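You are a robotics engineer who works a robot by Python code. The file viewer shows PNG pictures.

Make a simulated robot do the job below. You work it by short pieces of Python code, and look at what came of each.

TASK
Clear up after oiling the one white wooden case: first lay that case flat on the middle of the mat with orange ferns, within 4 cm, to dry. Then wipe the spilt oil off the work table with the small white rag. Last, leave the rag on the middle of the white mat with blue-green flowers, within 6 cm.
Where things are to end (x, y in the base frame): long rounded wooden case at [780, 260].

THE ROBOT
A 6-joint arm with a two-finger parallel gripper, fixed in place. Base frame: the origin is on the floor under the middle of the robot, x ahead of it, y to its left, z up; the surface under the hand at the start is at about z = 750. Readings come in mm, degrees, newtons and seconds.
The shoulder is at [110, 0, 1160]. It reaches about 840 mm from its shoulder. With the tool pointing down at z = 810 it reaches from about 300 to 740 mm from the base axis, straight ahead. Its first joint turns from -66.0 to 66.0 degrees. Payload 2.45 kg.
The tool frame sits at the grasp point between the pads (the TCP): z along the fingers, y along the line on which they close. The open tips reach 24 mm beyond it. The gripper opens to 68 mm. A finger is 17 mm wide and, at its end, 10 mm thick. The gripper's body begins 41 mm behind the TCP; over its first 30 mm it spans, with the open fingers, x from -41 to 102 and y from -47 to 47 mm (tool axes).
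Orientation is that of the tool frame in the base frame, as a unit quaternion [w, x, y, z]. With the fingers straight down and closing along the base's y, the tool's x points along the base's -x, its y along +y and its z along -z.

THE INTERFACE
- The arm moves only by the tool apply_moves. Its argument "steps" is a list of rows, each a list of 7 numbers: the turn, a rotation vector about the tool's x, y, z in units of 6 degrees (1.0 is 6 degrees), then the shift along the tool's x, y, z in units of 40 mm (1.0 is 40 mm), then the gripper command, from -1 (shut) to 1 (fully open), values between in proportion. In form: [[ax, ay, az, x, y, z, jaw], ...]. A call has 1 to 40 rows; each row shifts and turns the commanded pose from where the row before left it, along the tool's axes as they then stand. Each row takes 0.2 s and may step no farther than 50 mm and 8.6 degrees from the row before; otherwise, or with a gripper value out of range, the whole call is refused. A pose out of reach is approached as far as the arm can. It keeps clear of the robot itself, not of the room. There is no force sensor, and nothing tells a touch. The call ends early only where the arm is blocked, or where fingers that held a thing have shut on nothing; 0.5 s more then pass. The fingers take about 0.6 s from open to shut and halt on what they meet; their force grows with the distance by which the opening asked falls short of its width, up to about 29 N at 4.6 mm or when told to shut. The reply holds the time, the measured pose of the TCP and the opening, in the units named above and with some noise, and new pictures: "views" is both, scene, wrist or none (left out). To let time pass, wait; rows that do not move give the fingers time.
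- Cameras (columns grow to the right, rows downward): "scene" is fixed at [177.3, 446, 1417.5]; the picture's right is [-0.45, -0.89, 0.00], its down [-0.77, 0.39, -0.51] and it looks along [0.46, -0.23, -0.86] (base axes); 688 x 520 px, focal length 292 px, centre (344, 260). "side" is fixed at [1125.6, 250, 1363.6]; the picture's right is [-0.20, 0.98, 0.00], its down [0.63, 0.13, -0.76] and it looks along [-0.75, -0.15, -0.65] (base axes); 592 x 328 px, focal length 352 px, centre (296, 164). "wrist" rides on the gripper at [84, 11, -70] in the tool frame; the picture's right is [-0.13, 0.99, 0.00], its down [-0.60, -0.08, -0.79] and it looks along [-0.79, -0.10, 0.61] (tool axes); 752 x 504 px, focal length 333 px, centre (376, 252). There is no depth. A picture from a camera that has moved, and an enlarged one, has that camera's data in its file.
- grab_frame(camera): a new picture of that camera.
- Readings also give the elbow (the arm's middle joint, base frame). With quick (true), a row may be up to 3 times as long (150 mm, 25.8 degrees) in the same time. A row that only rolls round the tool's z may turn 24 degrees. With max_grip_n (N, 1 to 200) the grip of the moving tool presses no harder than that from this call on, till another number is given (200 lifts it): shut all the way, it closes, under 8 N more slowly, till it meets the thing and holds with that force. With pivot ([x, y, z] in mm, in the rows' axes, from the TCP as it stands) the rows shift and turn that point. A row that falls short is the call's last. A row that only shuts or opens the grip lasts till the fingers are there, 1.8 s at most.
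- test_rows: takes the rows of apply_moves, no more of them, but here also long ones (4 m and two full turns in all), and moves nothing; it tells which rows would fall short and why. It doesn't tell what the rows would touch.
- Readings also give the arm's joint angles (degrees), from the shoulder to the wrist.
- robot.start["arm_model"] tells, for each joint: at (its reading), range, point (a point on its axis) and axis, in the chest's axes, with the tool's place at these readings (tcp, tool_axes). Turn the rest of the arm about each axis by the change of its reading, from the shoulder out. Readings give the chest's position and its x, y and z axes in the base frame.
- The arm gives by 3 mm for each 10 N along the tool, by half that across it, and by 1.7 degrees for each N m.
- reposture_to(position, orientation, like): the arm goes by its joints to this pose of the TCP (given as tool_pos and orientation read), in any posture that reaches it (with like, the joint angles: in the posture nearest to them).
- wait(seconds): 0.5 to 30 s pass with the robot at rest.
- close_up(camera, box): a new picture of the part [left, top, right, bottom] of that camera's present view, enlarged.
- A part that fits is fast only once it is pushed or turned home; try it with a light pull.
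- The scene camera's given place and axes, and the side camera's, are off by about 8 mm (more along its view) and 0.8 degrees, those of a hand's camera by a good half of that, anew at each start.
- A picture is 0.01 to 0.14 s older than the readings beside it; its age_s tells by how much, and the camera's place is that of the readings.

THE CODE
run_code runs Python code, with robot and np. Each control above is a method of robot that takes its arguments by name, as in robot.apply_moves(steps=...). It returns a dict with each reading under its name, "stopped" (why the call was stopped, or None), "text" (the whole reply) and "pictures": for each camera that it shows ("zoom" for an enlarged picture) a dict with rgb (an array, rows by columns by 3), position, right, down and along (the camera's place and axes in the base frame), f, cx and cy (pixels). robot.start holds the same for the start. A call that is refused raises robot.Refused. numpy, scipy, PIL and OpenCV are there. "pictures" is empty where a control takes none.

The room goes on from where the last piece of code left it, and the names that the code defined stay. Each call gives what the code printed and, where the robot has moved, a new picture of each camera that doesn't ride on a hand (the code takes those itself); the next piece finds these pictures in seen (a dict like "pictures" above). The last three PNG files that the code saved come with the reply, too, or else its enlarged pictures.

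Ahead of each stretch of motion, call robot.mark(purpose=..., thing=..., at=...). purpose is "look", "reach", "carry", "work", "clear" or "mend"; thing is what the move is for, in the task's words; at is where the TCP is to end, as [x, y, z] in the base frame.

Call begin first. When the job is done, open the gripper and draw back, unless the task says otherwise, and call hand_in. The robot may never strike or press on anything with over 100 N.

Request:
begin()

```text
The code runs in /workdir/runs/start0.
time: 0.0
tool_pos: [438.8, 44.9, 993.0]
orientation: [-0.001, 0.0, 1.0, 0.0]
finger_gap: 68.3
joint angles: [-7.9, 19.1, 0.0, 130.0, 0.1, 30.9, 7.8]
elbow: [238.7, 17.0, 1452.4]
chest position: [110.3, -0.6, 1160.0]
chest axes: [[1.0, -0.0002, 0.0], [0.0002, 1.0, 0.0], [0.0, 0.0, 1.0]]
at 0 s; pictures: scene, side
```

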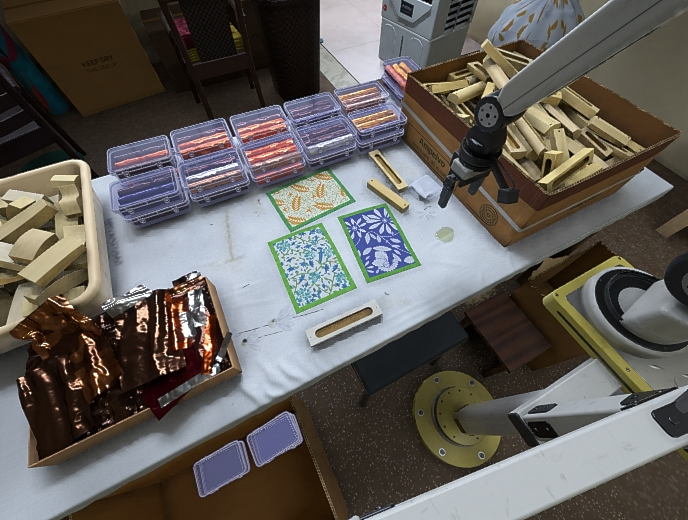

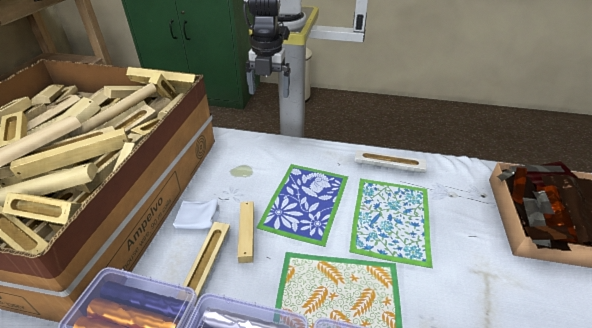

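```python
from PIL import Image
import json
print({k:v for k,v in robot.start.items() if k not in('pictures',)})
for k,p in robot.start['pictures'].items():
    print(k,{a:b for a,b in p.items() if a!='rgb'})
def save(p,n): Image.fromarray(np.asarray(p['rgb']).astype(np.uint8)).save(n)
Z={}
def zoom(cam,box,n):
    r=robot.close_up(camera=cam,box=box)
    p=r['pictures']['zoom']; Z[n]=p; save(p,n+'.png')
    print(n,p['rgb'].shape,{a:b for a,b in p.items() if a!='rgb'})
    return p
zoom('scene',[290,280,400,360],'s_case')
zoom('side',[340,135,440,190],'d_case')
zoom('scene',[350,135,490,255],'s_rag')
```

```text
{'stopped': None, 'text': 'time: 0.0\ntool_pos: [438.8, 44.9, 993.0]\norientation: [-0.001, 0.0, 1.0, 0.0]\nfinger_gap: 68.3\njoint angles: [-7.9, 19.1, 0.0, 130.0, 0.1, 30.9, 7.8]\nelbow: [238.7, 17.0, 1452.4]\nchest position: [110.3, -0.6, 1160.0]\nchest axes: [[1.0, -0.0002, 0.0], [0.0002, 1.0, 0.0], [0.0, 0.0, 1.0]]', 'time': 0.0, 'tool_pos': [438.8, 44.9, 993.0], 'orientation': [-0.001, 0.0, 1.0, 0.0], 'finger_gap': 68.3, 'joint angles': [-7.9, 19.1, 0.0, 130.0, 0.1, 30.9, 7.8], 'elbow': [238.7, 17.0, 1452.4], 'chest position': [110.3, -0.6, 1160.0], 'chest axes': [[1.0, -0.0002, 0.0], [0.0002, 1.0, 0.0], [0.0, 0.0, 1.0]], 'arm_model': {'at': [-7.89, 19.13, 0.0, 129.95, 0.06, 30.89, 7.84], 'range': [[-64.0, 64.0], [-18.0, 155.0], [0.0, 0.0], [2.0, 147.0], [-164.0, 164.0], [-115.0, 115.0], [-172.0, 172.0]], 'point': [[0.0, 0.0, -118.0], [0.0, 0.0, 0.0], [30.8, 4.3, 89.8], [129.6, 18.0, 289.9], [209.9, 29.1, 210.4], [328.7, 45.5, 10.2], [328.7, 45.6, -55.8]], 'axis': [[0.0, 0.0, -1.0], [-0.1372, 0.9905, 0.0], [0.0, 0.0, 0.0], [-0.1372, 0.9905, 0.0], [0.509, 0.0705, -0.8579], [-0.1364, 0.9907, 0.0005], [0.0005, 0.0006, -1.0]], 'slides': [False, False, False,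 False, False, False, False], 'tcp': [328.8, 45.6, -166.8], 'tool_axes': [[-1.0, 0.0, -0.0005], [0.0, 1.0, 0.0006], [0.0005, 0.0006, -1.0]]}}
scene {'position': array([ 177.3,  446. , 1417.5]), 'right': array([-0.4501, -0.893 ,  0.    ]), 'down': array([-0.767 ,  0.3866, -0.5121]), 'along': array([ 0.4573, -0.2305, -0.8589]), 'f': 291.6, 'cx': 344.0, 'cy': 260.0, 'age_s': 0.029}
wrist {'position': array([ 356.1,   54.5, 1063.5]), 'right': array([ 1.287e-01,  9.917e-01, -2.000e-04]), 'down': array([ 0.6032, -0.0782,  0.7937]), 'along': array([ 0.7871, -0.1023, -0.6083]), 'f': 333.3, 'cx': 376.0, 'cy': 252.0, 'age_s': 0.034}
side {'position': array([1125.6,  250. , 1363.6]), 'right': array([-0.2028,  0.9792,  0.    ]), 'down': array([ 0.6325,  0.131 , -0.7634]), 'along': array([-0.7475, -0.1548, -0.6459]), 'f': 351.8, 'cx': 296.0, 'cy': 164.0, 'age_s': 0.039}
s_case (520, 688, 3) {'position': array([ 177.3,  446. , 1417.5]), 'right': array([-0.4501, -0.893 ,  0.    ]), 'down': array([-0.767 ,  0.3866, -0.5121]), 'along': array([ 0.4573, -0.2305, -0.8589]), 'f': 1824.1, 'cx': 337.7, 'cy': -115.3, 'age_s': 0.029}
d_case (328, 592, 3) {'position': array([1125.6,  250. , 1363.6]), 'right': array([-0.2028,  0.9792,  0.    ]), 'down': array([ 0.6325,  0.131 , -0.7634]), 'along': array([-0.7475, -0.1548, -0.6459]), 'f': 2082.5, 'cx': -260.5, 'cy': 172.9, 'age_s': 0.039}
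s_rag (520, 688, 3) {'position': array([ 177.3,  446. , 1417.5]), 'right': array([-0.4501, -0.893 ,  0.    ]), 'down': array([-0.767 ,  0.3866, -0.5121]), 'along': array([ 0.4573, -0.2305, -0.8589]), 'f': 1263.8, 'cx': 14.7, 'cy': 541.7, 'age_s': 0.029}
at 0 s; pictures: s_case.png, d_case.png, s_rag.png
```

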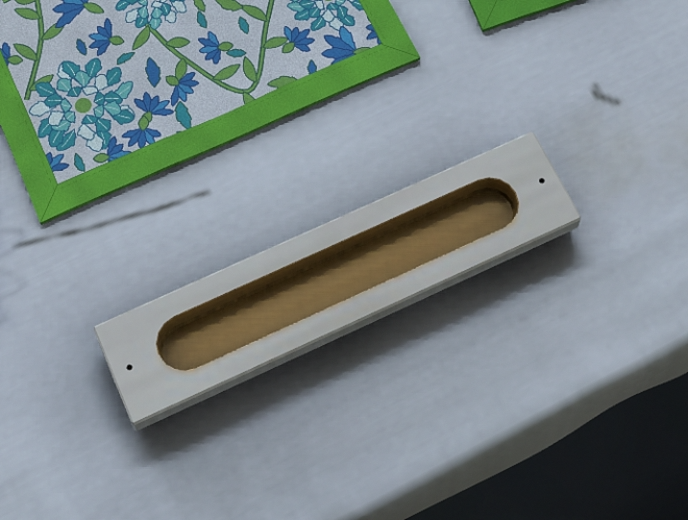

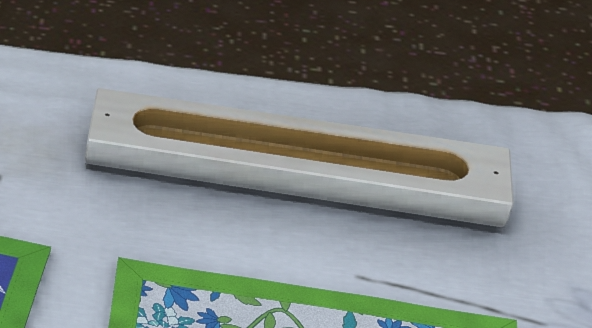

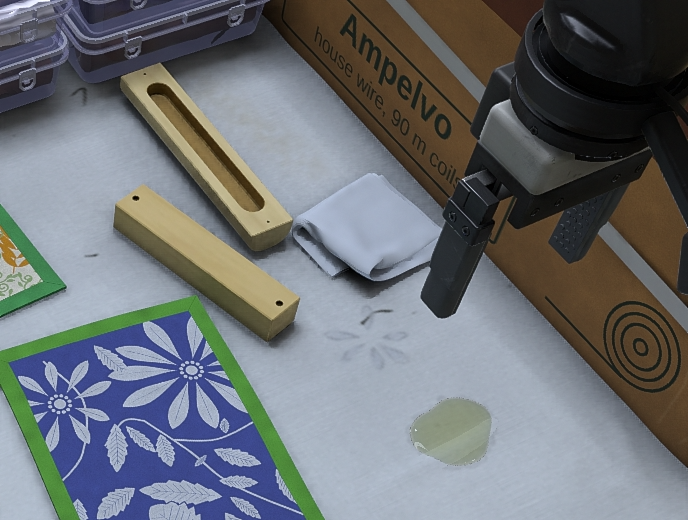

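```python
zoom('side',[150,150,290,240],'d_rag')
r=robot.grab_frame(camera='wrist'); W0=r['pictures']['wrist']; save(W0,'w0.png')
zoom('scene',[250,155,430,325],'s_mats')
```

```text
d_rag (328, 592, 3) {'position': array([1125.6,  250. , 1363.6]), 'right': array([-0.2028,  0.9792,  0.    ]), 'down': array([ 0.6325,  0.131 , -0.7634]), 'along': array([-0.7475, -0.1548, -0.6459]), 'f': 1282.0, 'cx': 573.0, 'cy': 51.0, 'age_s': 0.039}
s_mats (520, 688, 3) {'position': array([ 177.3,  446. , 1417.5]), 'right': array([-0.4501, -0.893 ,  0.    ]), 'down': array([-0.767 ,  0.3866, -0.5121]), 'along': array([ 0.4573, -0.2305, -0.8589]), 'f': 892.1, 'cx': 356.2, 'cy': 321.2, 'age_s': 0.029}
at 0 s; pictures: d_rag.png, w0.png, s_mats.png
```

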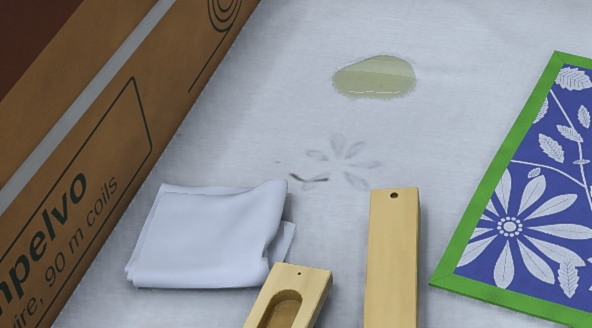

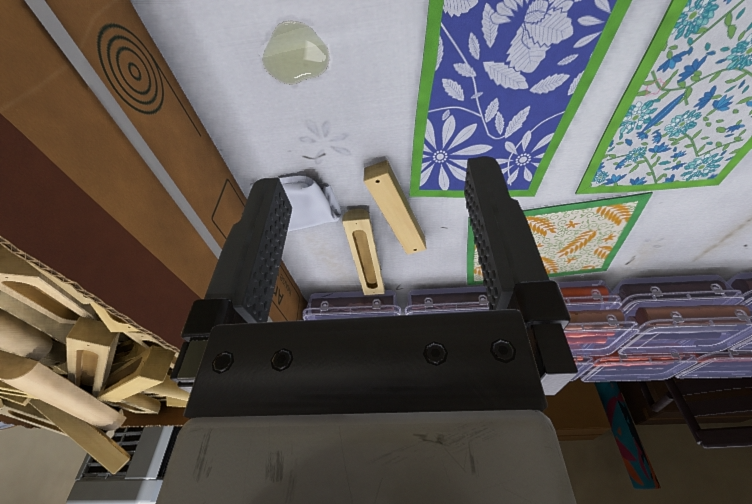

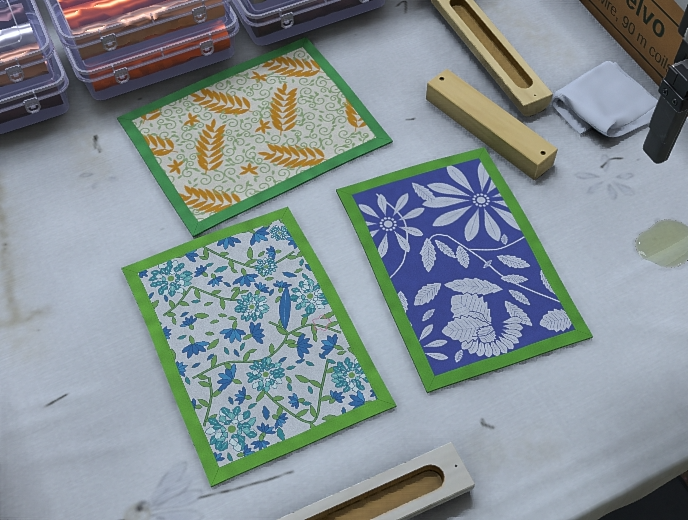

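```python
zoom('side',[230,150,460,328],'d_mats')
zoom('side',[165,192,230,236],'d_rag2')
zoom('scene',[400,165,452,205],'s_rag2')
```

```text
d_mats (328, 592, 3) {'position': array([1125.6,  250. , 1363.6]), 'right': array([-0.2028,  0.9792,  0.    ]), 'down': array([ 0.6325,  0.131 , -0.7634]), 'along': array([-0.7475, -0.1548, -0.6459]), 'f': 648.2, 'cx': 205.7, 'cy': 25.8, 'age_s': 0.039}
d_rag2 (328, 592, 3) {'position': array([1125.6,  250. , 1363.6]), 'right': array([-0.2028,  0.9792,  0.    ]), 'down': array([ 0.6325,  0.131 , -0.7634]), 'along': array([-0.7475, -0.1548, -0.6459]), 'f': 2622.3, 'cx': 1030.3, 'cy': -208.7, 'age_s': 0.039}
s_rag2 (520, 688, 3) {'position': array([ 177.3,  446. , 1417.5]), 'right': array([-0.4501, -0.893 ,  0.    ]), 'down': array([-0.767 ,  0.3866, -0.5121]), 'along': array([ 0.4573, -0.2305, -0.8589]), 'f': 3791.4, 'cx': -722.0, 'cy': 1235.0, 'age_s': 0.029}
at 0 s; pictures: d_mats.png, d_rag2.png, s_rag2.png
```

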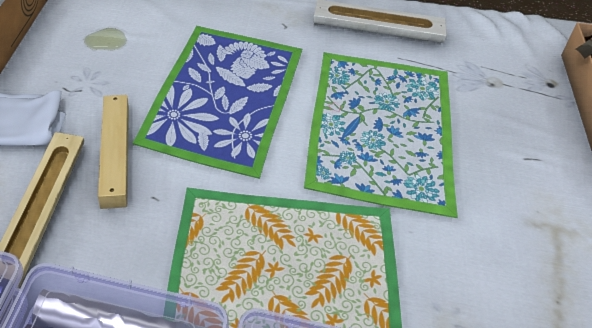

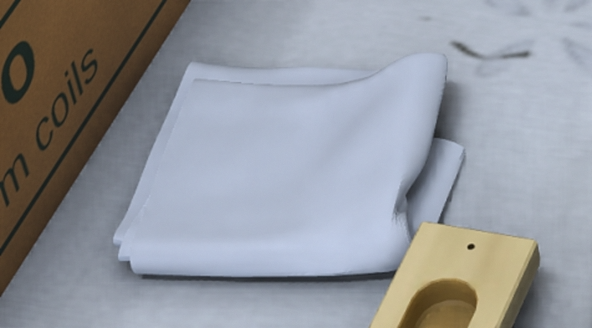

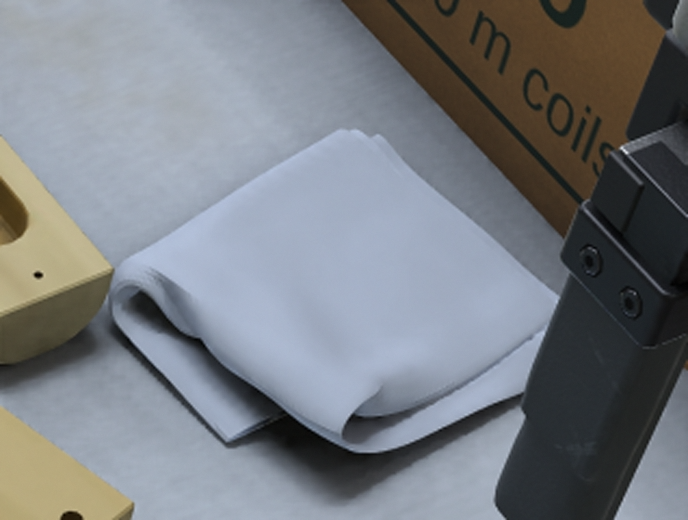

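```python
from scipy.spatial.transform import Rotation as Rot
from scipy.optimize import least_squares
Z['w0']=W0
def ray(p,uv):
    d=p['along']+p['right']*(uv[0]-p['cx'])/p['f']+p['down']*(uv[1]-p['cy'])/p['f']
    return np.array(p['position'],float),d/np.linalg.norm(d)
def onz(p,uv,z):
    o,d=ray(p,uv); return o+d*(z-o[2])/d[2]
def proj(p,X):
    v=np.asarray(X,float)-p['position']; w=v@p['along']
    return np.array([p['cx']+p['f']*(v@p['right'])/w,p['cy']+p['f']*(v@p['down'])/w]).T
def tri(obs,Zs=None):
    Zs=Zs or Z
    A=np.zeros((3,3));b=np.zeros(3);rs=[]
    for n,uv in obs:
        o,d=ray(Zs[n],uv);M=np.eye(3)-np.outer(d,d);A+=M;b+=M@o;rs.append((M,o))
    X=np.linalg.solve(A,b)
    return X,[round(float(np.linalg.norm(M@(X-o))),1) for M,o in rs]
OBS={
'bA':[('s_mats',(336,189)),('d_mats',(260,178)),('w0',(535,196))],
'bB':[('s_mats',(485,148)),('d_mats',(134,143)),('w0',(411,196))],
'bC':[('s_mats',(593,336)),('d_mats',(196,26))],
'bD':[('s_mats',(428,391)),('d_mats',(302,48))],
'fA':[('s_mats',(122,268)),('d_mats',(457,217)),('w0',(719,184))],
'fB':[('s_mats',(288,207)),('d_mats',(304,187)),('w0',(576,193))],
'fC':[('s_mats',(396,406)),('d_mats',(324,53))],
'fD':[('s_mats',(211,486)),('d_mats',(447,71))],
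'oC':[('s_mats',(392,141)),('d_mats',(187,188))],
'oD':[('s_mats',(193,236)),('d_mats',(390,206)),('w0',(652,192))],
'oA':[('s_mats',(118,118)),('w0',(606,270))],
'oB':[('s_mats',(306,37)),('w0',(468,284))],
'hL':[('s_case',(129,367)),('d_case',(496,172.5))],
'hR':[('s_case',(542,181)),('d_case',(107,115))],
'k1':[('s_rag',(279,302)),('d_rag',(394,195)),('w0',(378,180))],
'k2':[('s_rag',(136,197)),('d_mats',(112,189)),('w0',(416,249))],
'k3':[('s_rag',(268,221)),('d_rag',(299,273)),('w0',(354,211))],
'oil':[('s_rag',(451,431)),('d_rag',(374,77)),('w0',(296,53))],
'stain':[('s_rag',(370,342)),('d_rag',(339,163)),('w0',(324,140))],
}
for k,o in OBS.items():
    X,r=tri(o);print(k,X.round(1),r)
```

```text
bA [670.4 217.9 752.1] [1.1, 1.4, 2.0]
bB [650.5  63.1 752. ] [2.4, 1.1, 2.4]
bC [425.6  92.  755. ] [1.6, 1.6]
bD [442.8 245.8 756.5] [0.1, 0.1]
fA [677.2 432.4 752.4] [1.9, 2.4, 0.8]
fB [672.1 267.9 751.5] [0.6, 1.7, 2.0]
fC [443.7 275.8 753.9] [0.6, 0.6]
fD [447.8 438.4 755.4] [2.0, 2.0]
oC [700.2 141.6 752.7] [1.3, 1.3]
oD [680.1 360.8 753.4] [0.3, 3.2, 3.1]
oA [855.3 373.3 750.8] [1.8, 1.8]
oB [880.1 152.5 745.9] [0.8, 0.8]
hL [375.7 431.2 774.3] [2.1, 2.1]
hR [370.  263.4 774.3] [0.2, 0.2]
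k1 [604.6  27.5 772.6] [4.6, 1.9, 3.7]
k2 [733.8  65.3 773.2] [3.5, 1.7, 2.7]
k3 [669.9 -11.5 762.3] [10.8, 3.3, 9.8]
oil [475.6 -29.  749.6] [6.7, 3.2, 4.8]
stain [562.7 -25.9 748.3] [6.0, 2.6, 4.1]
at 0 s; pictures: none, as the robot has not moved
```

```python
zoom('wrist',[250,140,440,270],'w_rag')
zoom('wrist',[220,0,400,120],'w_oil')
zoom('scene',[420,215,470,253],'s_oil')
```

```text
w_rag (504, 752, 3) {'position': array([ 356.1,   54.5, 1063.5]), 'right': array([ 1.287e-01,  9.917e-01, -2.000e-04]), 'down': array([ 0.6032, -0.0782,  0.7937]), 'along': array([ 0.7871, -0.1023, -0.6083]), 'f': 1292.0, 'cx': 496.2, 'cy': 434.2, 'age_s': 0.034}
w_oil (504, 752, 3) {'position': array([ 356.1,   54.5, 1063.5]), 'right': array([ 1.287e-01,  9.917e-01, -2.000e-04]), 'down': array([ 0.6032, -0.0782,  0.7937]), 'along': array([ 0.7871, -0.1023, -0.6083]), 'f': 1392.3, 'cx': 651.7, 'cy': 1052.8, 'age_s': 0.034}
s_oil (520, 688, 3) {'position': array([ 177.3,  446. , 1417.5]), 'right': array([-0.4501, -0.893 ,  0.    ]), 'down': array([-0.767 ,  0.3866, -0.5121]), 'along': array([ 0.4573, -0.2305, -0.8589]), 'f': 3990.9, 'cx': -1038.1, 'cy': 615.8, 'age_s': 0.029}
at 0 s; pictures: w_rag.png, w_oil.png, s_oil.png
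```

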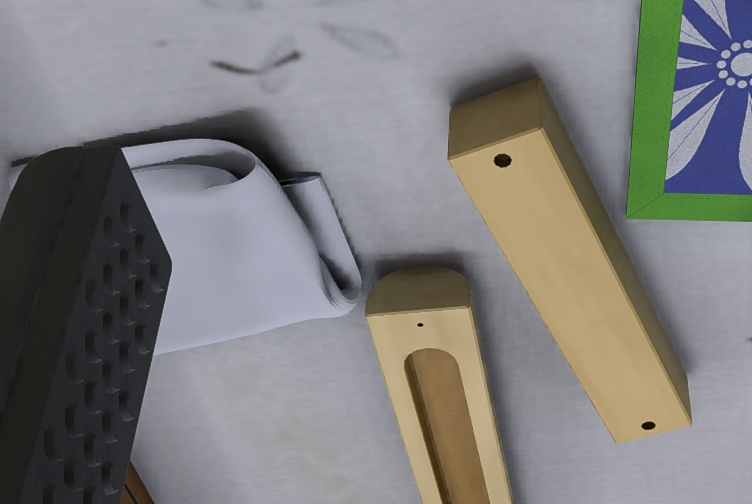

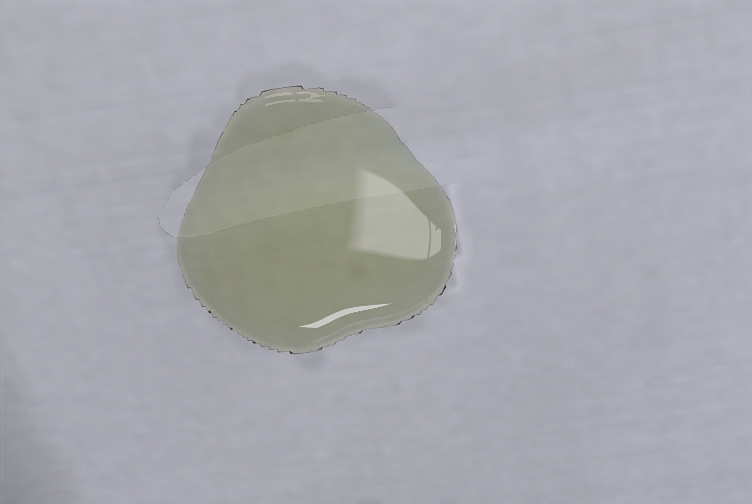

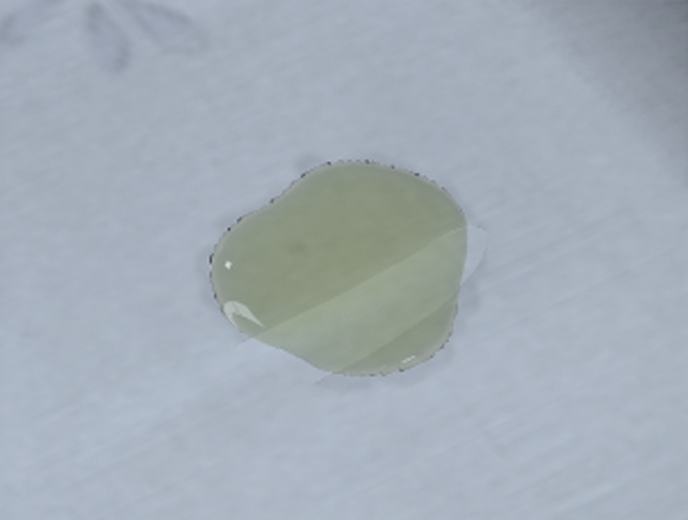

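```python
zoom('scene',[425,130,535,215],'s_grip')
zoom('side',[215,30,325,105],'d_grip')
zoom('scene',[380,30,688,260],'s_carton')
```

```text
s_grip (520, 688, 3) {'position': array([ 177.3,  446. , 1417.5]), 'right': array([-0.4501, -0.893 ,  0.    ]), 'down': array([-0.767 ,  0.3866, -0.5121]), 'along': array([ 0.4573, -0.2305, -0.8589]), 'f': 1784.2, 'cx': -488.0, 'cy': 795.3, 'age_s': 0.029}
d_grip (328, 592, 3) {'position': array([1125.6,  250. , 1363.6]), 'right': array([-0.2028,  0.9792,  0.    ]), 'down': array([ 0.6325,  0.131 , -0.7634]), 'along': array([-0.7475, -0.1548, -0.6459]), 'f': 1538.4, 'cx': 409.7, 'cy': 586.0, 'age_s': 0.039}
s_carton (520, 688, 3) {'position': array([ 177.3,  446. , 1417.5]), 'right': array([-0.4501, -0.893 ,  0.    ]), 'down': array([-0.767 ,  0.3866, -0.5121]), 'along': array([ 0.4573, -0.2305, -0.8589]), 'f': 651.5, 'cx': -80.4, 'cy': 516.9, 'age_s': 0.029}
at 0 s; pictures: s_grip.png, d_grip.png, s_carton.png
```

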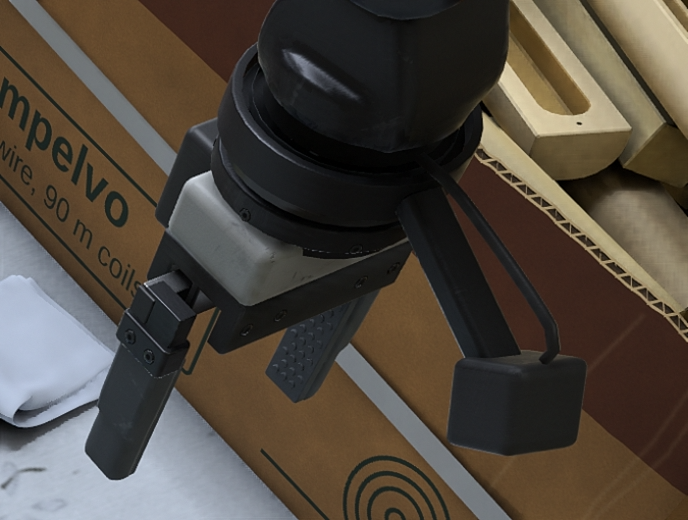

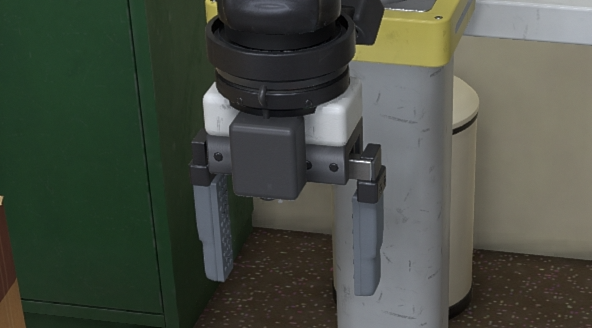

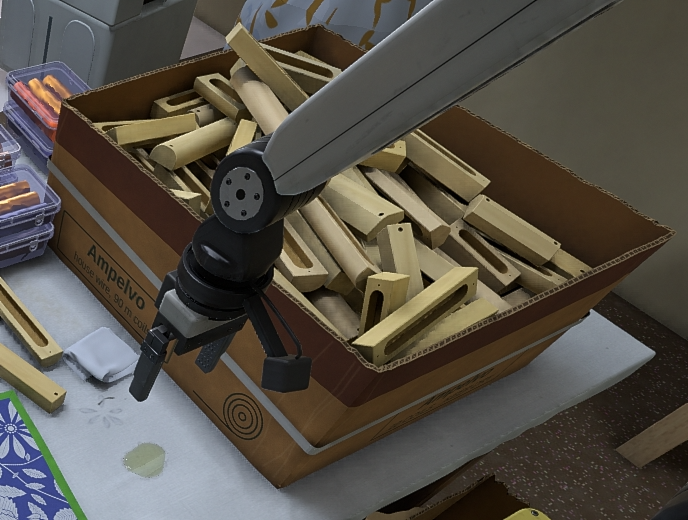

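```python
OBS['k1']=[('s_rag',(279,302)),('d_rag',(394,195)),('w_rag',(503,160))]
OBS['k2']=[('s_rag',(136,197)),('d_mats',(112,189)),('w_rag',(648.5,425.5))]
OBS['k3']=[('s_rag2',(38,274)),('d_rag2',(471,246)),('w_rag',(420,325))]
OBS['rc']=[('s_rag2',(227,443)),('d_rag2',(464,149)),('w_rag',(321,174))]
OBS['mk']=[('s_rag',(391,311)),('d_rag2',(453,43)),('w_rag',(213,65))]
OBS['mk2']=[('s_rag',(361,323)),('d_rag2',(528,54)),('w_rag',(299,56))]
OBS.pop('oil');OBS.pop('stain')
FIX=[('s_grip',(99,466),[438.8,88.9,969]),('d_grip',(365,295),[446.3,83.9,969]),('d_grip',(214,280),[446.3,5.9,969]),
     ('w0',(266,178),[431.3,5.9,969]),('w0',(481,157),[431.3,83.9,969])]
for n,uv,X in FIX: print(n,uv,proj(Z[n],X).round(1))
ZP={k:(752,1.5) for k in ['bA','bB','bC','bD','fA','fB','fC','fD','oA','oB','oC','oD']}
ZP.update({'mk':(750,1),'mk2':(750,1)})
def corr(p,x,cam):
    i='sdw'.index(cam);t=x[6*i:6*i+3];r=x[6*i+3:6*i+6]
    R=np.stack([p['right'],p['down'],p['along']],1)
    R2=R@Rot.from_rotvec(np.radians(r)).as_matrix()
    q=dict(p);q.update(position=p['position']+R@t,right=R2[:,0],down=R2[:,1],along=R2[:,2]);return q
def BA():
    keys=list(OBS);X0=np.concatenate([np.zeros(19)]+[tri(OBS[k])[0] for k in keys])
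    def res(x):
        C={n:corr(p,x,n[0]) for n,p in Z.items()};o=[]
        for i,(st,sr) in enumerate([(5,.5),(5,.5),(3,.3)]):
            o+=list(x[6*i:6*i+3]/st/np.array([1,1,1.5]))+list(x[6*i+3:6*i+6]/sr)
        o.append(x[18]/4)
        for j,k in enumerate(keys):
            X=x[19+3*j:22+3*j]
            for n,uv in OBS[k]:
                s=max(1.0,C[n]['f']/1200);o+=list((proj(C[n],X)-uv)/s)
            if k in ZP:o.append((X[2]-ZP[k][0]-x[18])/ZP[k][1])
        for n,uv,X in FIX:
            s=C[n]['f']*1.5/np.linalg.norm(C[n]['position']-X);o+=list((proj(C[n],X)-uv)/s)
        return np.array(o)
    s=least_squares(res,X0,loss='soft_l1')
    x=s.x;print('cost',s.cost,len(s.fun));print(x[:18].reshape(3,6).round(2),'dz',x[18].round(2))
    P={k:x[19+3*j:22+3*j] for j,k in enumerate(keys)}
    C={n:corr(p,x,n[0]) for n,p in Z.items()}
    for k in keys:print(k,P[k].round(1),tri(OBS[k],C)[1])
    return x[:19],P,C
XC,P,C=BA()
print('fern',np.mean([P[k] for k in['oA','oB','oC','oD']],0),'flower',np.mean([P[k] for k in['fA','fB','fC','fD']],0))
zt=(P['hL'][2]+P['hR'][2])/2
for uv in [(95,327),(531,133),(580,216),(133,422)]:print('case',onz(C['s_case'],uv,zt).round(1))
for uv in [(511,203),(87,139),(97,89),(510,150)]:print('case',onz(C['d_case'],uv,zt).round(1))
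```

```text
s_grip (99, 466) [123.4 464.2]
d_grip (365, 295) [361.1 292.9]
d_grip (214, 280) [215.1 277.7]
w0 (266, 178) [270.5 181.2]
w0 (481, 157) [489.9 158.3]
cost 9.440892309547682 145
[[-5.000e-02 -1.200e-01 -1.418e+01 -1.600e-01  2.700e-01  1.400e-01]
 [-1.820e+00  2.700e-01  7.540e+00  1.900e-01  5.000e-02 -4.000e-02]
 [ 2.260e+00  1.040e+00 -1.660e+00 -1.000e-02  3.000e-02 -3.100e-01]] dz 2.8
bA [666.7 216.5 755.1] [0.4, 0.2, 0.3]
bB [646.8  62.2 755.2] [1.2, 0.7, 0.8]
bC [419.7  88.5 754.5] [0.0, 0.0]
bD [437.9 243.2 755.3] [0.1, 0.1]
fA [673.3 430.8 754.7] [0.3, 0.4, 0.6]
fB [668.4 266.4 754.5] [0.1, 0.0, 0.0]
fC [438.7 273.6 753.9] [0.3, 0.3]
fD [443.1 437.4 754.8] [0.1, 0.1]
oC [696.6 138.9 754.7] [0.1, 0.1]
oD [676.7 359.4 755.5] [0.5, 1.2, 1.5]
oA [849.6 372.7 754.9] [0.4, 0.4]
oB [869.1 152.4 755. ] [0.7, 0.7]
hL [370.3 430.4 772.9] [0.1, 0.1]
hR [364.3 261.  772.8] [0.0, 0.0]
k1 [601.3  26.6 776.4] [0.3, 0.0, 0.3]
k2 [730.3  64.3 777.2] [0.3, 0.1, 0.3]
k3 [670.6  -9.6 773.7] [0.0, 0.2, 0.2]
rc [619.2 -33.4 753.7] [0.0, 0.5, 0.5]
mk [575.8 -54.9 752.6] [0.4, 0.1, 0.3]
mk2 [575.8 -29.4 752.8] [0.1, 0.1, 0.1]
fern [772.98015665 255.84571859 755.04921955] flower [555.87383475 352.03516942 754.48039702]
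case [389.4 435.5 772.8]
case [383.2 254.9 772.8]
case [345.6 255.3 772.8]
case [351.6 436.9 772.8]
case [390.1 435.4 772.8]
case [383.4 253.5 772.8]
case [345.9 255.1 772.8]
case [352.9 437.7 772.8]
at 0 s; pictures: none, as the robot has not moved
```

```python
def Rq(q): return Rot.from_quat([q[1],q[2],q[3],q[0]])
R0=Rot.from_matrix(np.diag([-1.,1,-1]))
def ori(yaw,pitch=0,roll=0):
    # pitch>0: fingers point outward (along yaw); roll>0: fingers point to the left
    return Rot.from_euler('z',yaw,degrees=True)*Rot.from_euler('y',-pitch,degrees=True)*Rot.from_euler('x',roll,degrees=True)*R0
CMD={'p':np.array([439.0,45.0,993.1]),'R':R0,'j':1.0}
def jaw(mm): return float(np.clip(mm/68*2-1,-1,1))
def rows_of(poses,p=None,R=None):
    p=CMD['p'] if p is None else p;R=CMD['R'] if R is None else R;rows=[]
    for q,S,j in poses:
        rows.append([*map(float,np.degrees((R.inv()*S).as_rotvec())/6),*map(float,R.inv().apply(np.asarray(q,float)-p)/40),float(j)])
        p=np.asarray(q,float);R=S
    return rows
def uv(a): return np.array([np.cos(np.radians(a)),np.sin(np.radians(a)),0])
print(ori(88,24).as_matrix().round(2))
for th,off,ax in [(24,45,45),(24,40,42),(22,45,40),(25,35,40),(20,45,35)]:
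    g=np.array([368,346,781.])-off*uv(88); pl=np.array([778,258,783.])-off*uv(ax)
    w=pl-177*ori(ax,th).apply([0,0,1])-[110,0,1160]
    ps=[(g+[0,0,80],ori(88,th),1),(g,ori(88,th),1),(g+[0,0,70],ori(88,th),1),(pl+[0,0,50],ori(ax,th),1),(pl,ori(ax,th),1)]
    print(th,off,ax,np.linalg.norm(w).round(1),robot.test_rows(steps=rows_of(ps))['text'])
```

```text
[[-0.03 -1.    0.01]
 [-0.91  0.03  0.41]
 [-0.41 -0.   -0.91]]
24 45 45 647.8 every row is in reach
24 40 42 649.5 every row is in reach
22 45 40 647.8 every row is in reach
25 35 40 650.4 every row is in reach
20 45 35 649.3 every row is in reach
at 0 s; pictures: scene, side
```

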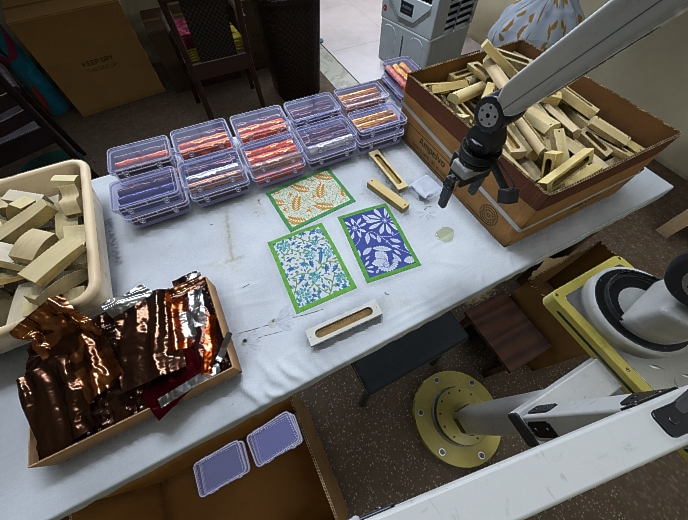

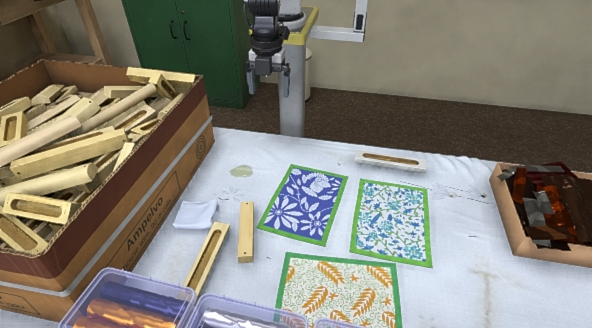

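```python
from scipy.spatial.transform import Slerp
from scipy.interpolate import PchipInterpolator
def plan(wps,v=34,w=7.0,ease=(1,1)):
    # wps: list of (pos,Rot,jaw); smooth path through them with gentle start and stop
    Ps=[CMD['p']]+[np.array(a[0],float) for a in wps];Rs=[CMD['R']]+[a[1] for a in wps];Js=[CMD['j']]+[a[2] for a in wps]
    d=[max(np.linalg.norm(Ps[i+1]-Ps[i])/v,np.degrees((Rs[i].inv()*Rs[i+1]).magnitude())/w,1e-3) for i in range(len(wps))]
    s=np.r_[0,np.cumsum(d)]
    fp=PchipInterpolator(s,np.array(Ps));fr=Slerp(s,Rot.concatenate(Rs))
    ss=np.linspace(0,s[-1],400);pp=fp(ss);rr=fr(ss)
    dd=np.maximum(np.linalg.norm(np.diff(pp,axis=0),axis=1)/v,np.degrees((rr[:-1].inv()*rr[1:]).magnitude())/w)+1e-9
    L=np.r_[0,np.cumsum(dd)]
    for n in range(1,200):
        k=np.arange(n);wt=np.ones(n)
        if ease[0]:wt=np.minimum(wt,(k+1)/2.5)
        if ease[1]:wt=np.minimum(wt,(n-k)/3.0)
        if wt.sum()>=L[-1]:break
    t=np.clip(np.interp(np.cumsum(wt)/wt.sum()*L[-1],L,ss),0,s[-1])
    return [(fp(a),fr(a),float(np.interp(a,s,Js))) for a in t]
LAST={}
def run(poses,views='wrist',**kw):
    global LAST
    r=robot.apply_moves(steps=rows_of(poses),views=views,**kw);LAST=r
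    CMD.update(p=np.array(poses[-1][0],float),R=poses[-1][1],j=poses[-1][2])
    print(len(poses),'rows t',r['time'],'pos',r['tool_pos'],'err',(np.array(r['tool_pos'])-CMD['p']).round(1),'rot err',np.degrees((Rq(r['orientation'])*CMD['R'].inv()).as_rotvec()).round(1),'gap',r['finger_gap'],'q',r['joint angles'],'stopped',r['stopped'])
    return r
TH,OFF,AX=24,42,42
cc=np.array([368.5,346,782.]);Rg=ori(88,TH);g=cc-OFF*uv(88)
pre=g-65*Rg.apply([0,0,1])
robot.mark(purpose='reach',thing='white wooden case',at=g.round().tolist())
r=run(plan([(pre,Rg,1)]))
Z['w1']=r['pictures']['wrist'];save(Z['w1'],'w1.png');RD1=r
```

```text
15 rows t 3.6 pos [365.2, 279.2, 840.7] err [-0.9  1.6 -0.7] rot err [-0.1  0.   0. ] gap 68.3 q [-39.3, 50.1, 0.0, 123.8, 118.7, 20.4, -166.5] stopped None
at 4 s; pictures: scene, side, w1.png
```

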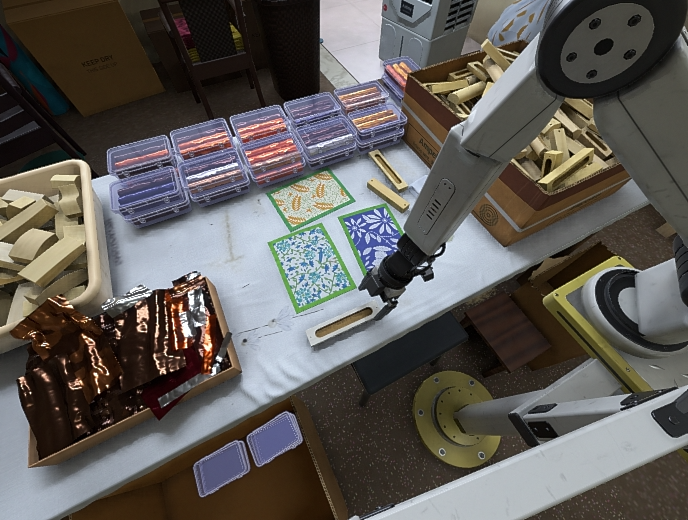

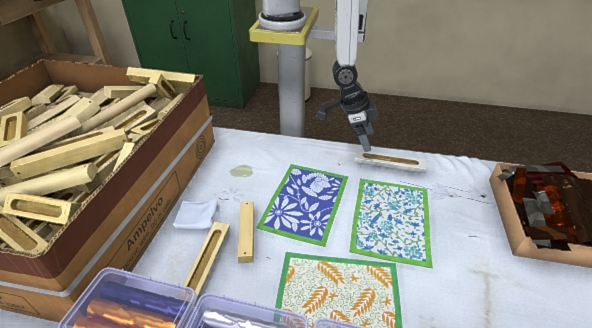

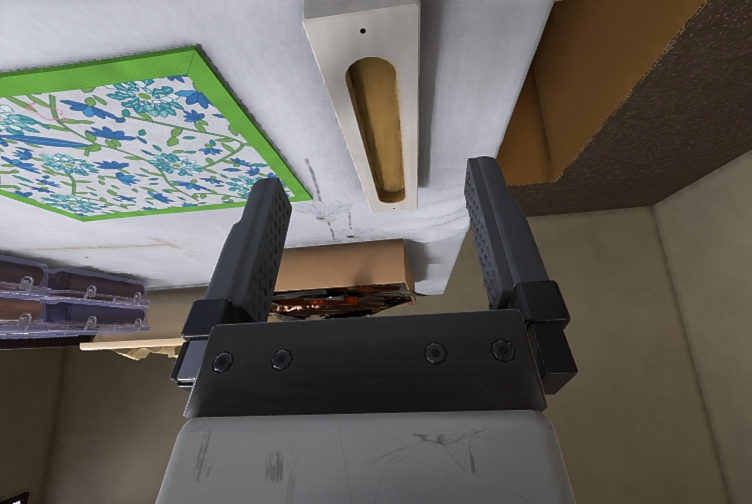

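```python
OBS['hR'].append(('w1',(363,31)));OBS['hL'].append(('w1',(393.5,207.5)))
OBS['fC'].append(('w1',(197,44.5)));OBS['fD'].append(('w1',(312,199)));OBS['fA'].append(('w1',(80,221.5)))
XC,P,C=BA()
AM=robot.start['arm_model'];CH=np.array([110,0,1160.])
def fk(q):
    R=Rot.identity();t=np.zeros(3)
    for i in range(7):
        ax=np.array(AM['axis'][i])
        if not ax.any():continue
        Ri=Rot.from_rotvec(ax/np.linalg.norm(ax)*np.radians(q[i]-AM['at'][i]));p=np.array(AM['point'][i])
        t=t+R.apply(p-Ri.apply(p));R=R*Ri
    return R.apply(AM['tcp'])+t+CH,R*Rot.from_matrix(np.array(AM['tool_axes']).T)
def ik(p,R,q0):
    q0=np.array(q0,float)
    def f(q):
        a,b=fk(q);return np.r_[a-p,200*(b*R.inv()).as_rotvec(),0.01*(q-q0)]
    return least_squares(f,q0).x
def joints(poses,q=None):
    q=LAST['joint angles'] if q is None else q
    for p,R,j in poses:
        q=ik(p,R,q);print(np.round(p),np.round(q[[0,1,3,4,5,6]]),round(np.linalg.norm(fk(q)[0]-p),1))
    return q
print(fk(LAST['joint angles'])[0])
pl=np.array([778,258,783.])-OFF*uv(AX);Rp=ori(AX,TH)
q=joints(plan([(g,Rg,1),(g+[0,0,45],Rg,1),((g+pl)/2+[0,0,75],ori(62,TH),1),(pl+[0,0,35],Rp,1),(pl,Rp,1)]))
zoom('side',[300,85,440,185],'d_pre')
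```

```text
cost 14.023794153542346 155
[[ -0.79   1.16 -19.99  -0.23   0.22   0.03]
 [ -1.07   2.09   2.18   0.27   0.06  -0.16]
 [  0.77   1.25  -2.22   0.09   0.3   -0.34]] dz 1.14
bA [667.2 218.4 753.4] [0.2, 0.2, 0.2]
bB [647.5  62.9 753.5] [1.2, 0.7, 0.8]
bC [418.4  89.  753. ] [0.0, 0.0]
bD [436.5 244.9 753.7] [0.1, 0.1]
fA [673.6 434.2 753.2] [0.6, 0.5, 0.7, 0.6]
fB [668.8 268.7 752.8] [0.1, 0.0, 0.0]
fC [435.9 275.6 750.9] [1.0, 0.3, 0.9]
fD [441.4 440.6 753. ] [0.2, 0.2, 0.3]
oC [697.5 140.2 753. ] [0.2, 0.2]
oD [677.  362.5 753.8] [0.6, 1.1, 1.5]
oA [850.9 376.4 753.3] [0.4, 0.4]
oB [871.  154.4 753.3] [0.8, 0.8]
hL [367.9 433.4 771.7] [0.2, 0.2, 0.1]
hR [362.1 263.  772.3] [0.2, 0.3, 0.4]
k1 [601.8  26.8 774.9] [0.3, 0.1, 0.3]
k2 [731.6  65.1 775.5] [0.3, 0.1, 0.3]
k3 [671.6  -9.4 772. ] [0.0, 0.1, 0.1]
rc [619.9 -33.4 752.1] [0.1, 0.5, 0.5]
mk [576.3 -55.2 751.1] [0.4, 0.0, 0.4]
mk2 [576.2 -29.5 751.2] [0.2, 0.0, 0.2]
[364.80770634 278.47087856 841.21900921]
[366. 282. 829.] [ -40.   53.  122.  121.   21. -169.] 0.0
[367. 291. 805.] [ -41.   57.  119.  125.   21. -172.] 0.0
[367. 304. 788.] [ -42.   61.  115.  127.   21. -172.] 0.0
[367. 304. 820.] [ -42.   55.  118.  121.   20. -166.] 0.0
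[381. 301. 838.] [ -41.   52.  119.  120.   18. -160.] 0.0
[412. 295. 846.] [ -38.   51.  117.  113.   17. -152.] 0.0
[443. 289. 851.] [ -35.   51.  113.  104.   15. -141.] 0.0
[475. 283. 854.] [ -32.   52.  109.   92.   15. -129.] 0.0
[506. 277. 856.] [ -30.   53.  105.   81.   15. -116.] 0.0
[538. 271. 857.] [ -27.   55.  100.   70.   15. -103.] 0.0
[570. 264. 857.] [-25.  57.  94.  59.  16. -91.] 0.0
[601. 258. 856.] [-24.  60.  88.  49.  18. -80.] 0.0
[633. 252. 853.] [-22.  63.  81.  41.  20. -71.] 0.0
[664. 246. 849.] [-20.  67.  73.  34.  23. -63.] 0.0
[696. 240. 844.] [-19.  72.  64.  29.  26. -55.] 0.0
[726. 234. 835.] [-18.  78.  53.  23.  30. -47.] 0.0
[747. 230. 815.] [-17.  85.  41.  18.  33. -38.] 0.0
[747. 230. 794.] [-17.  89.  37.  18.  33. -38.] 0.0
[747. 230. 783.] [-17.  92.  34.  18.  33. -38.] 0.0
d_pre (328, 592, 3) {'position': array([1125.6,  250. , 1363.6]), 'right': array([-0.2028,  0.9792,  0.    ]), 'down': array([ 0.6325,  0.131 , -0.7634]), 'along': array([-0.7475, -0.1548, -0.6459]), 'f': 1153.8, 'cx': 53.3, 'cy': 259.1, 'age_s': 0.058}
at 4 s; pictures: d_pre.png
```

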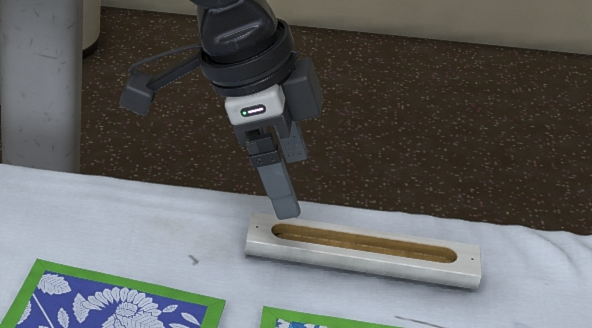

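```python
cc=np.array([365,348.2,780.])
for th in (26,27,28):
    OFF=40;g=cc-OFF*uv(88);Rg=ori(88,th)
    print(th,ik(g,Rg,LAST['joint angles']).round(1),robot.test_rows(steps=rows_of(plan([(g,Rg,1)],v=22)))['text'])
    print(ik(np.array([778,258,782.])-OFF*uv(45),ori(45,th),q).round(1))
```

```text
26 [ -42.6   62.6    0.   114.4  129.9   24.  -174.8] every row is in reach
[-16.6  92.3  -0.   33.6  22.5  33.  -45. ]
27 [ -42.3   62.8   -0.   114.6  130.4   25.3 -175.7] every row is in reach
[-16.5  91.7  -0.   35.1  24.5  31.5 -47. ]
28 [ -41.9   63.    -0.   114.8  130.8   26.5 -176.5] would fall short: row 4 (row 4: joint 6 at its end (1 is at the shoulder); short by 8.0 mm and 1.0 degrees; another posture of the arm reaches the last pose)
[-16.4  91.2  -0.   36.5  26.6  30.1 -49.2]
at 4 s; pictures: scene, side
```

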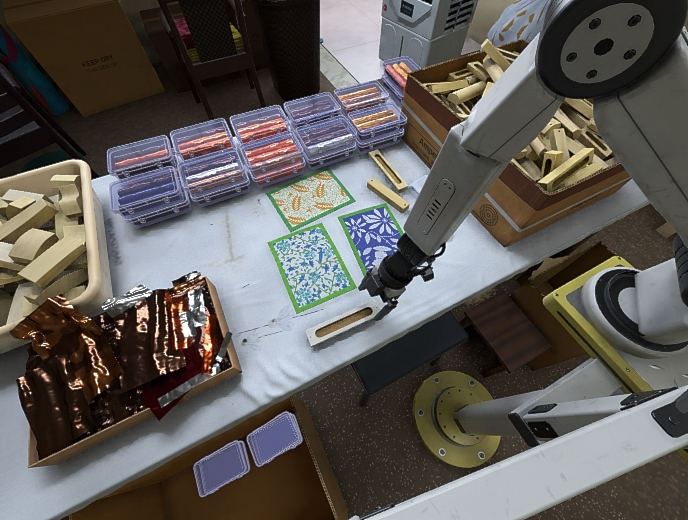

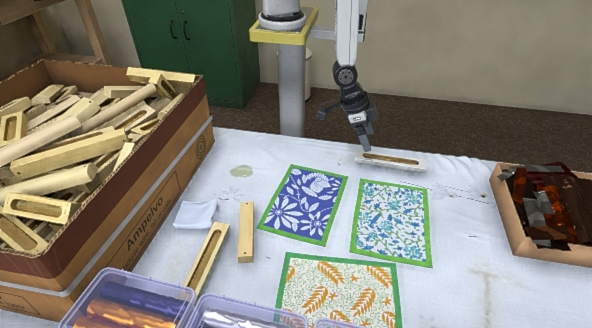

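```python
for th in (20,21,22,23):
  for roll in (0,-1):
    OFF=45;g=cc-OFF*uv(88);Rg=ori(87.5,th,roll)
    print(th,roll,ik(g,Rg,LAST['joint angles']).round(1),ik(np.array([778,258,782.])-OFF*uv(42),ori(42,th,roll),q).round(1))
```

```text
20 0 [ -44.1   61.5   -0.   113.8  125.9   16.9 -168.7] [-17.6  94.1  -0.   28.5  12.7  39.8 -32.9]
20 -1 [ -44.4   61.4    0.   114.2  130.6   16.9 -172.9] [-17.9  93.5  -0.   29.8  11.4  38.6 -31.7]
21 0 [ -43.7   61.6   -0.   114.   127.1   18.1 -170.3] [-17.5  93.1  -0.   30.7  14.   37.8 -34.2]
21 -1 [ -44.1   61.6   -0.   114.4  131.5   18.2 -174.2] [-17.8  92.6  -0.   31.8  12.7  36.6 -33. ]
22 0 [ -43.4   61.8   -0.   114.3  128.2   19.4 -171.7] [-17.4  92.3  -0.   32.6  15.4  35.9 -35.6]
22 -1 [ -43.8   61.7    0.   114.7  132.3   19.5 -175.4] [-17.7  91.8  -0.   33.7  14.   34.8 -34.3]
23 0 [ -43.1   61.9    0.   114.5  129.1   20.6 -173. ] [-17.3  91.5  -0.   34.4  16.9  34.2 -37.1]
23 -1 [ -43.5   61.9    0.   114.9  133.    20.7 -176.4] [-17.6  91.1  -0.   35.3  15.5  33.  -35.7]
at 4 s; pictures: none, as the robot has not moved
```

```python
TH,OFF,AX,RL=21,45,42,0.4
g=cc-OFF*uv(88)+[0.5,0,0];Rg=ori(87.5,TH,RL)
robot.mark(purpose='reach',thing='white wooden case',at=g.round().tolist())
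ps=plan([(g,Rg,jaw(60))],v=24)
ps+=[(g,Rg,-1)]
r=run(ps)
Z['w2']=r['pictures']['wrist'];save(Z['w2'],'w2.png');RG=r
zoom('side',[300,105,440,185],'d_g')
```

```text
6 rows t 5.8 pos [363.7, 304.6, 781.6] err [-0.2  1.4  1.6] rot err [ 0.2 -0.1 -0.1] gap 39.0 q [-43.6, 61.6, 0.0, 113.9, 125.9, 18.2, -169.2] stopped None
d_g (328, 592, 3) {'position': array([1125.6,  250. , 1363.6]), 'right': array([-0.2028,  0.9792,  0.    ]), 'down': array([ 0.6325,  0.131 , -0.7634]), 'along': array([-0.7475, -0.1548, -0.6459]), 'f': 1442.3, 'cx': -7.4, 'cy': 241.9, 'age_s': 0.087}
at 6 s; pictures: scene, side, w2.png, d_g.png
```

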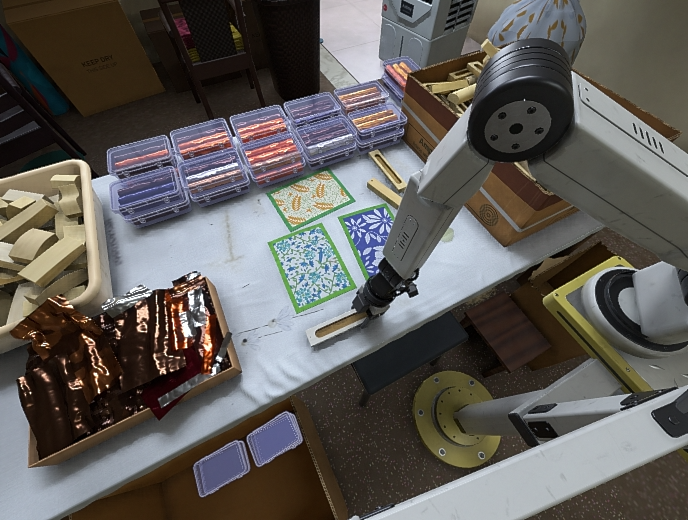

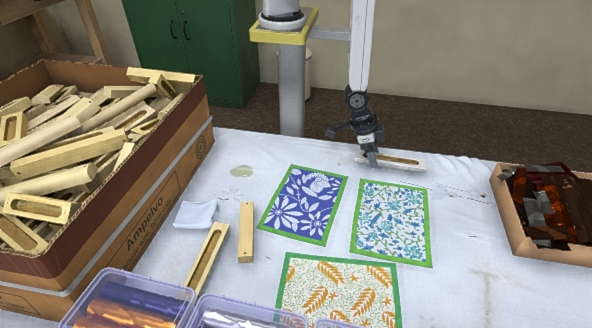

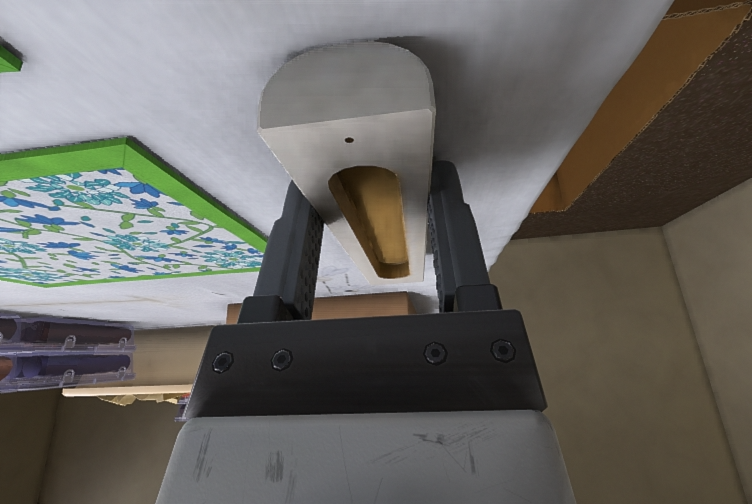

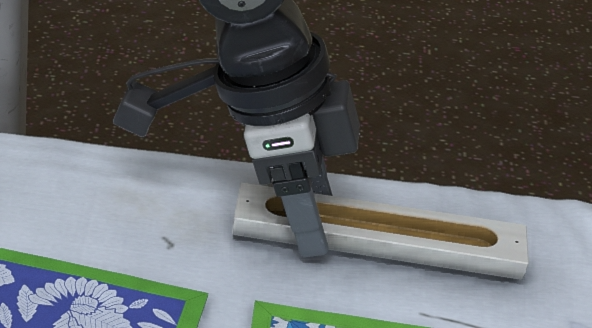

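```python
pl=np.array([776,258.5,783.])-OFF*uv(AX);Rp=ori(AX,TH,RL)
robot.mark(purpose='carry',thing='white wooden case',at=pl.round().tolist())
ps=plan([(g+[2,0,35],Rg,-1),((g+pl)/2+[0,0,70],ori(63,TH,RL),-1),(pl+[0,0,28],Rp,-1)],v=32)
r=run(ps)
Z['w3']=r['pictures']['wrist'];save(Z['w3'],'w3.png');R3=r
zoom('side',[260,210,430,328],'d_p');zoom('scene',[255,150,375,245],'s_p')
```

```text
16 rows t 9.5 pos [743.5, 231.0, 811.4] err [0.9 2.6 0.4] rot err [-0.2  0.   0.1] gap 39.0 q [-17.7, 86.5, 0.0, 38.6, 14.6, 36.8, -34.9] stopped None
d_p (328, 592, 3) {'position': array([1125.6,  250. , 1363.6]), 'right': array([-0.2028,  0.9792,  0.    ]), 'down': array([ 0.6325,  0.131 , -0.7634]), 'along': array([-0.7475, -0.1548, -0.6459]), 'f': 977.8, 'cx': 159.8, 'cy': -127.9, 'age_s': 0.053}
s_p (520, 688, 3) {'position': array([ 177.3,  446.1, 1417.5]), 'right': array([-0.45  , -0.8931,  0.    ]), 'down': array([-0.7671,  0.3865, -0.5121]), 'along': array([ 0.4573, -0.2304, -0.8589]), 'f': 1596.4, 'cx': 502.7, 'cy': 602.1, 'age_s': 0.043}
at 9 s; pictures: scene, side, w3.png, d_p.png, s_p.png
```

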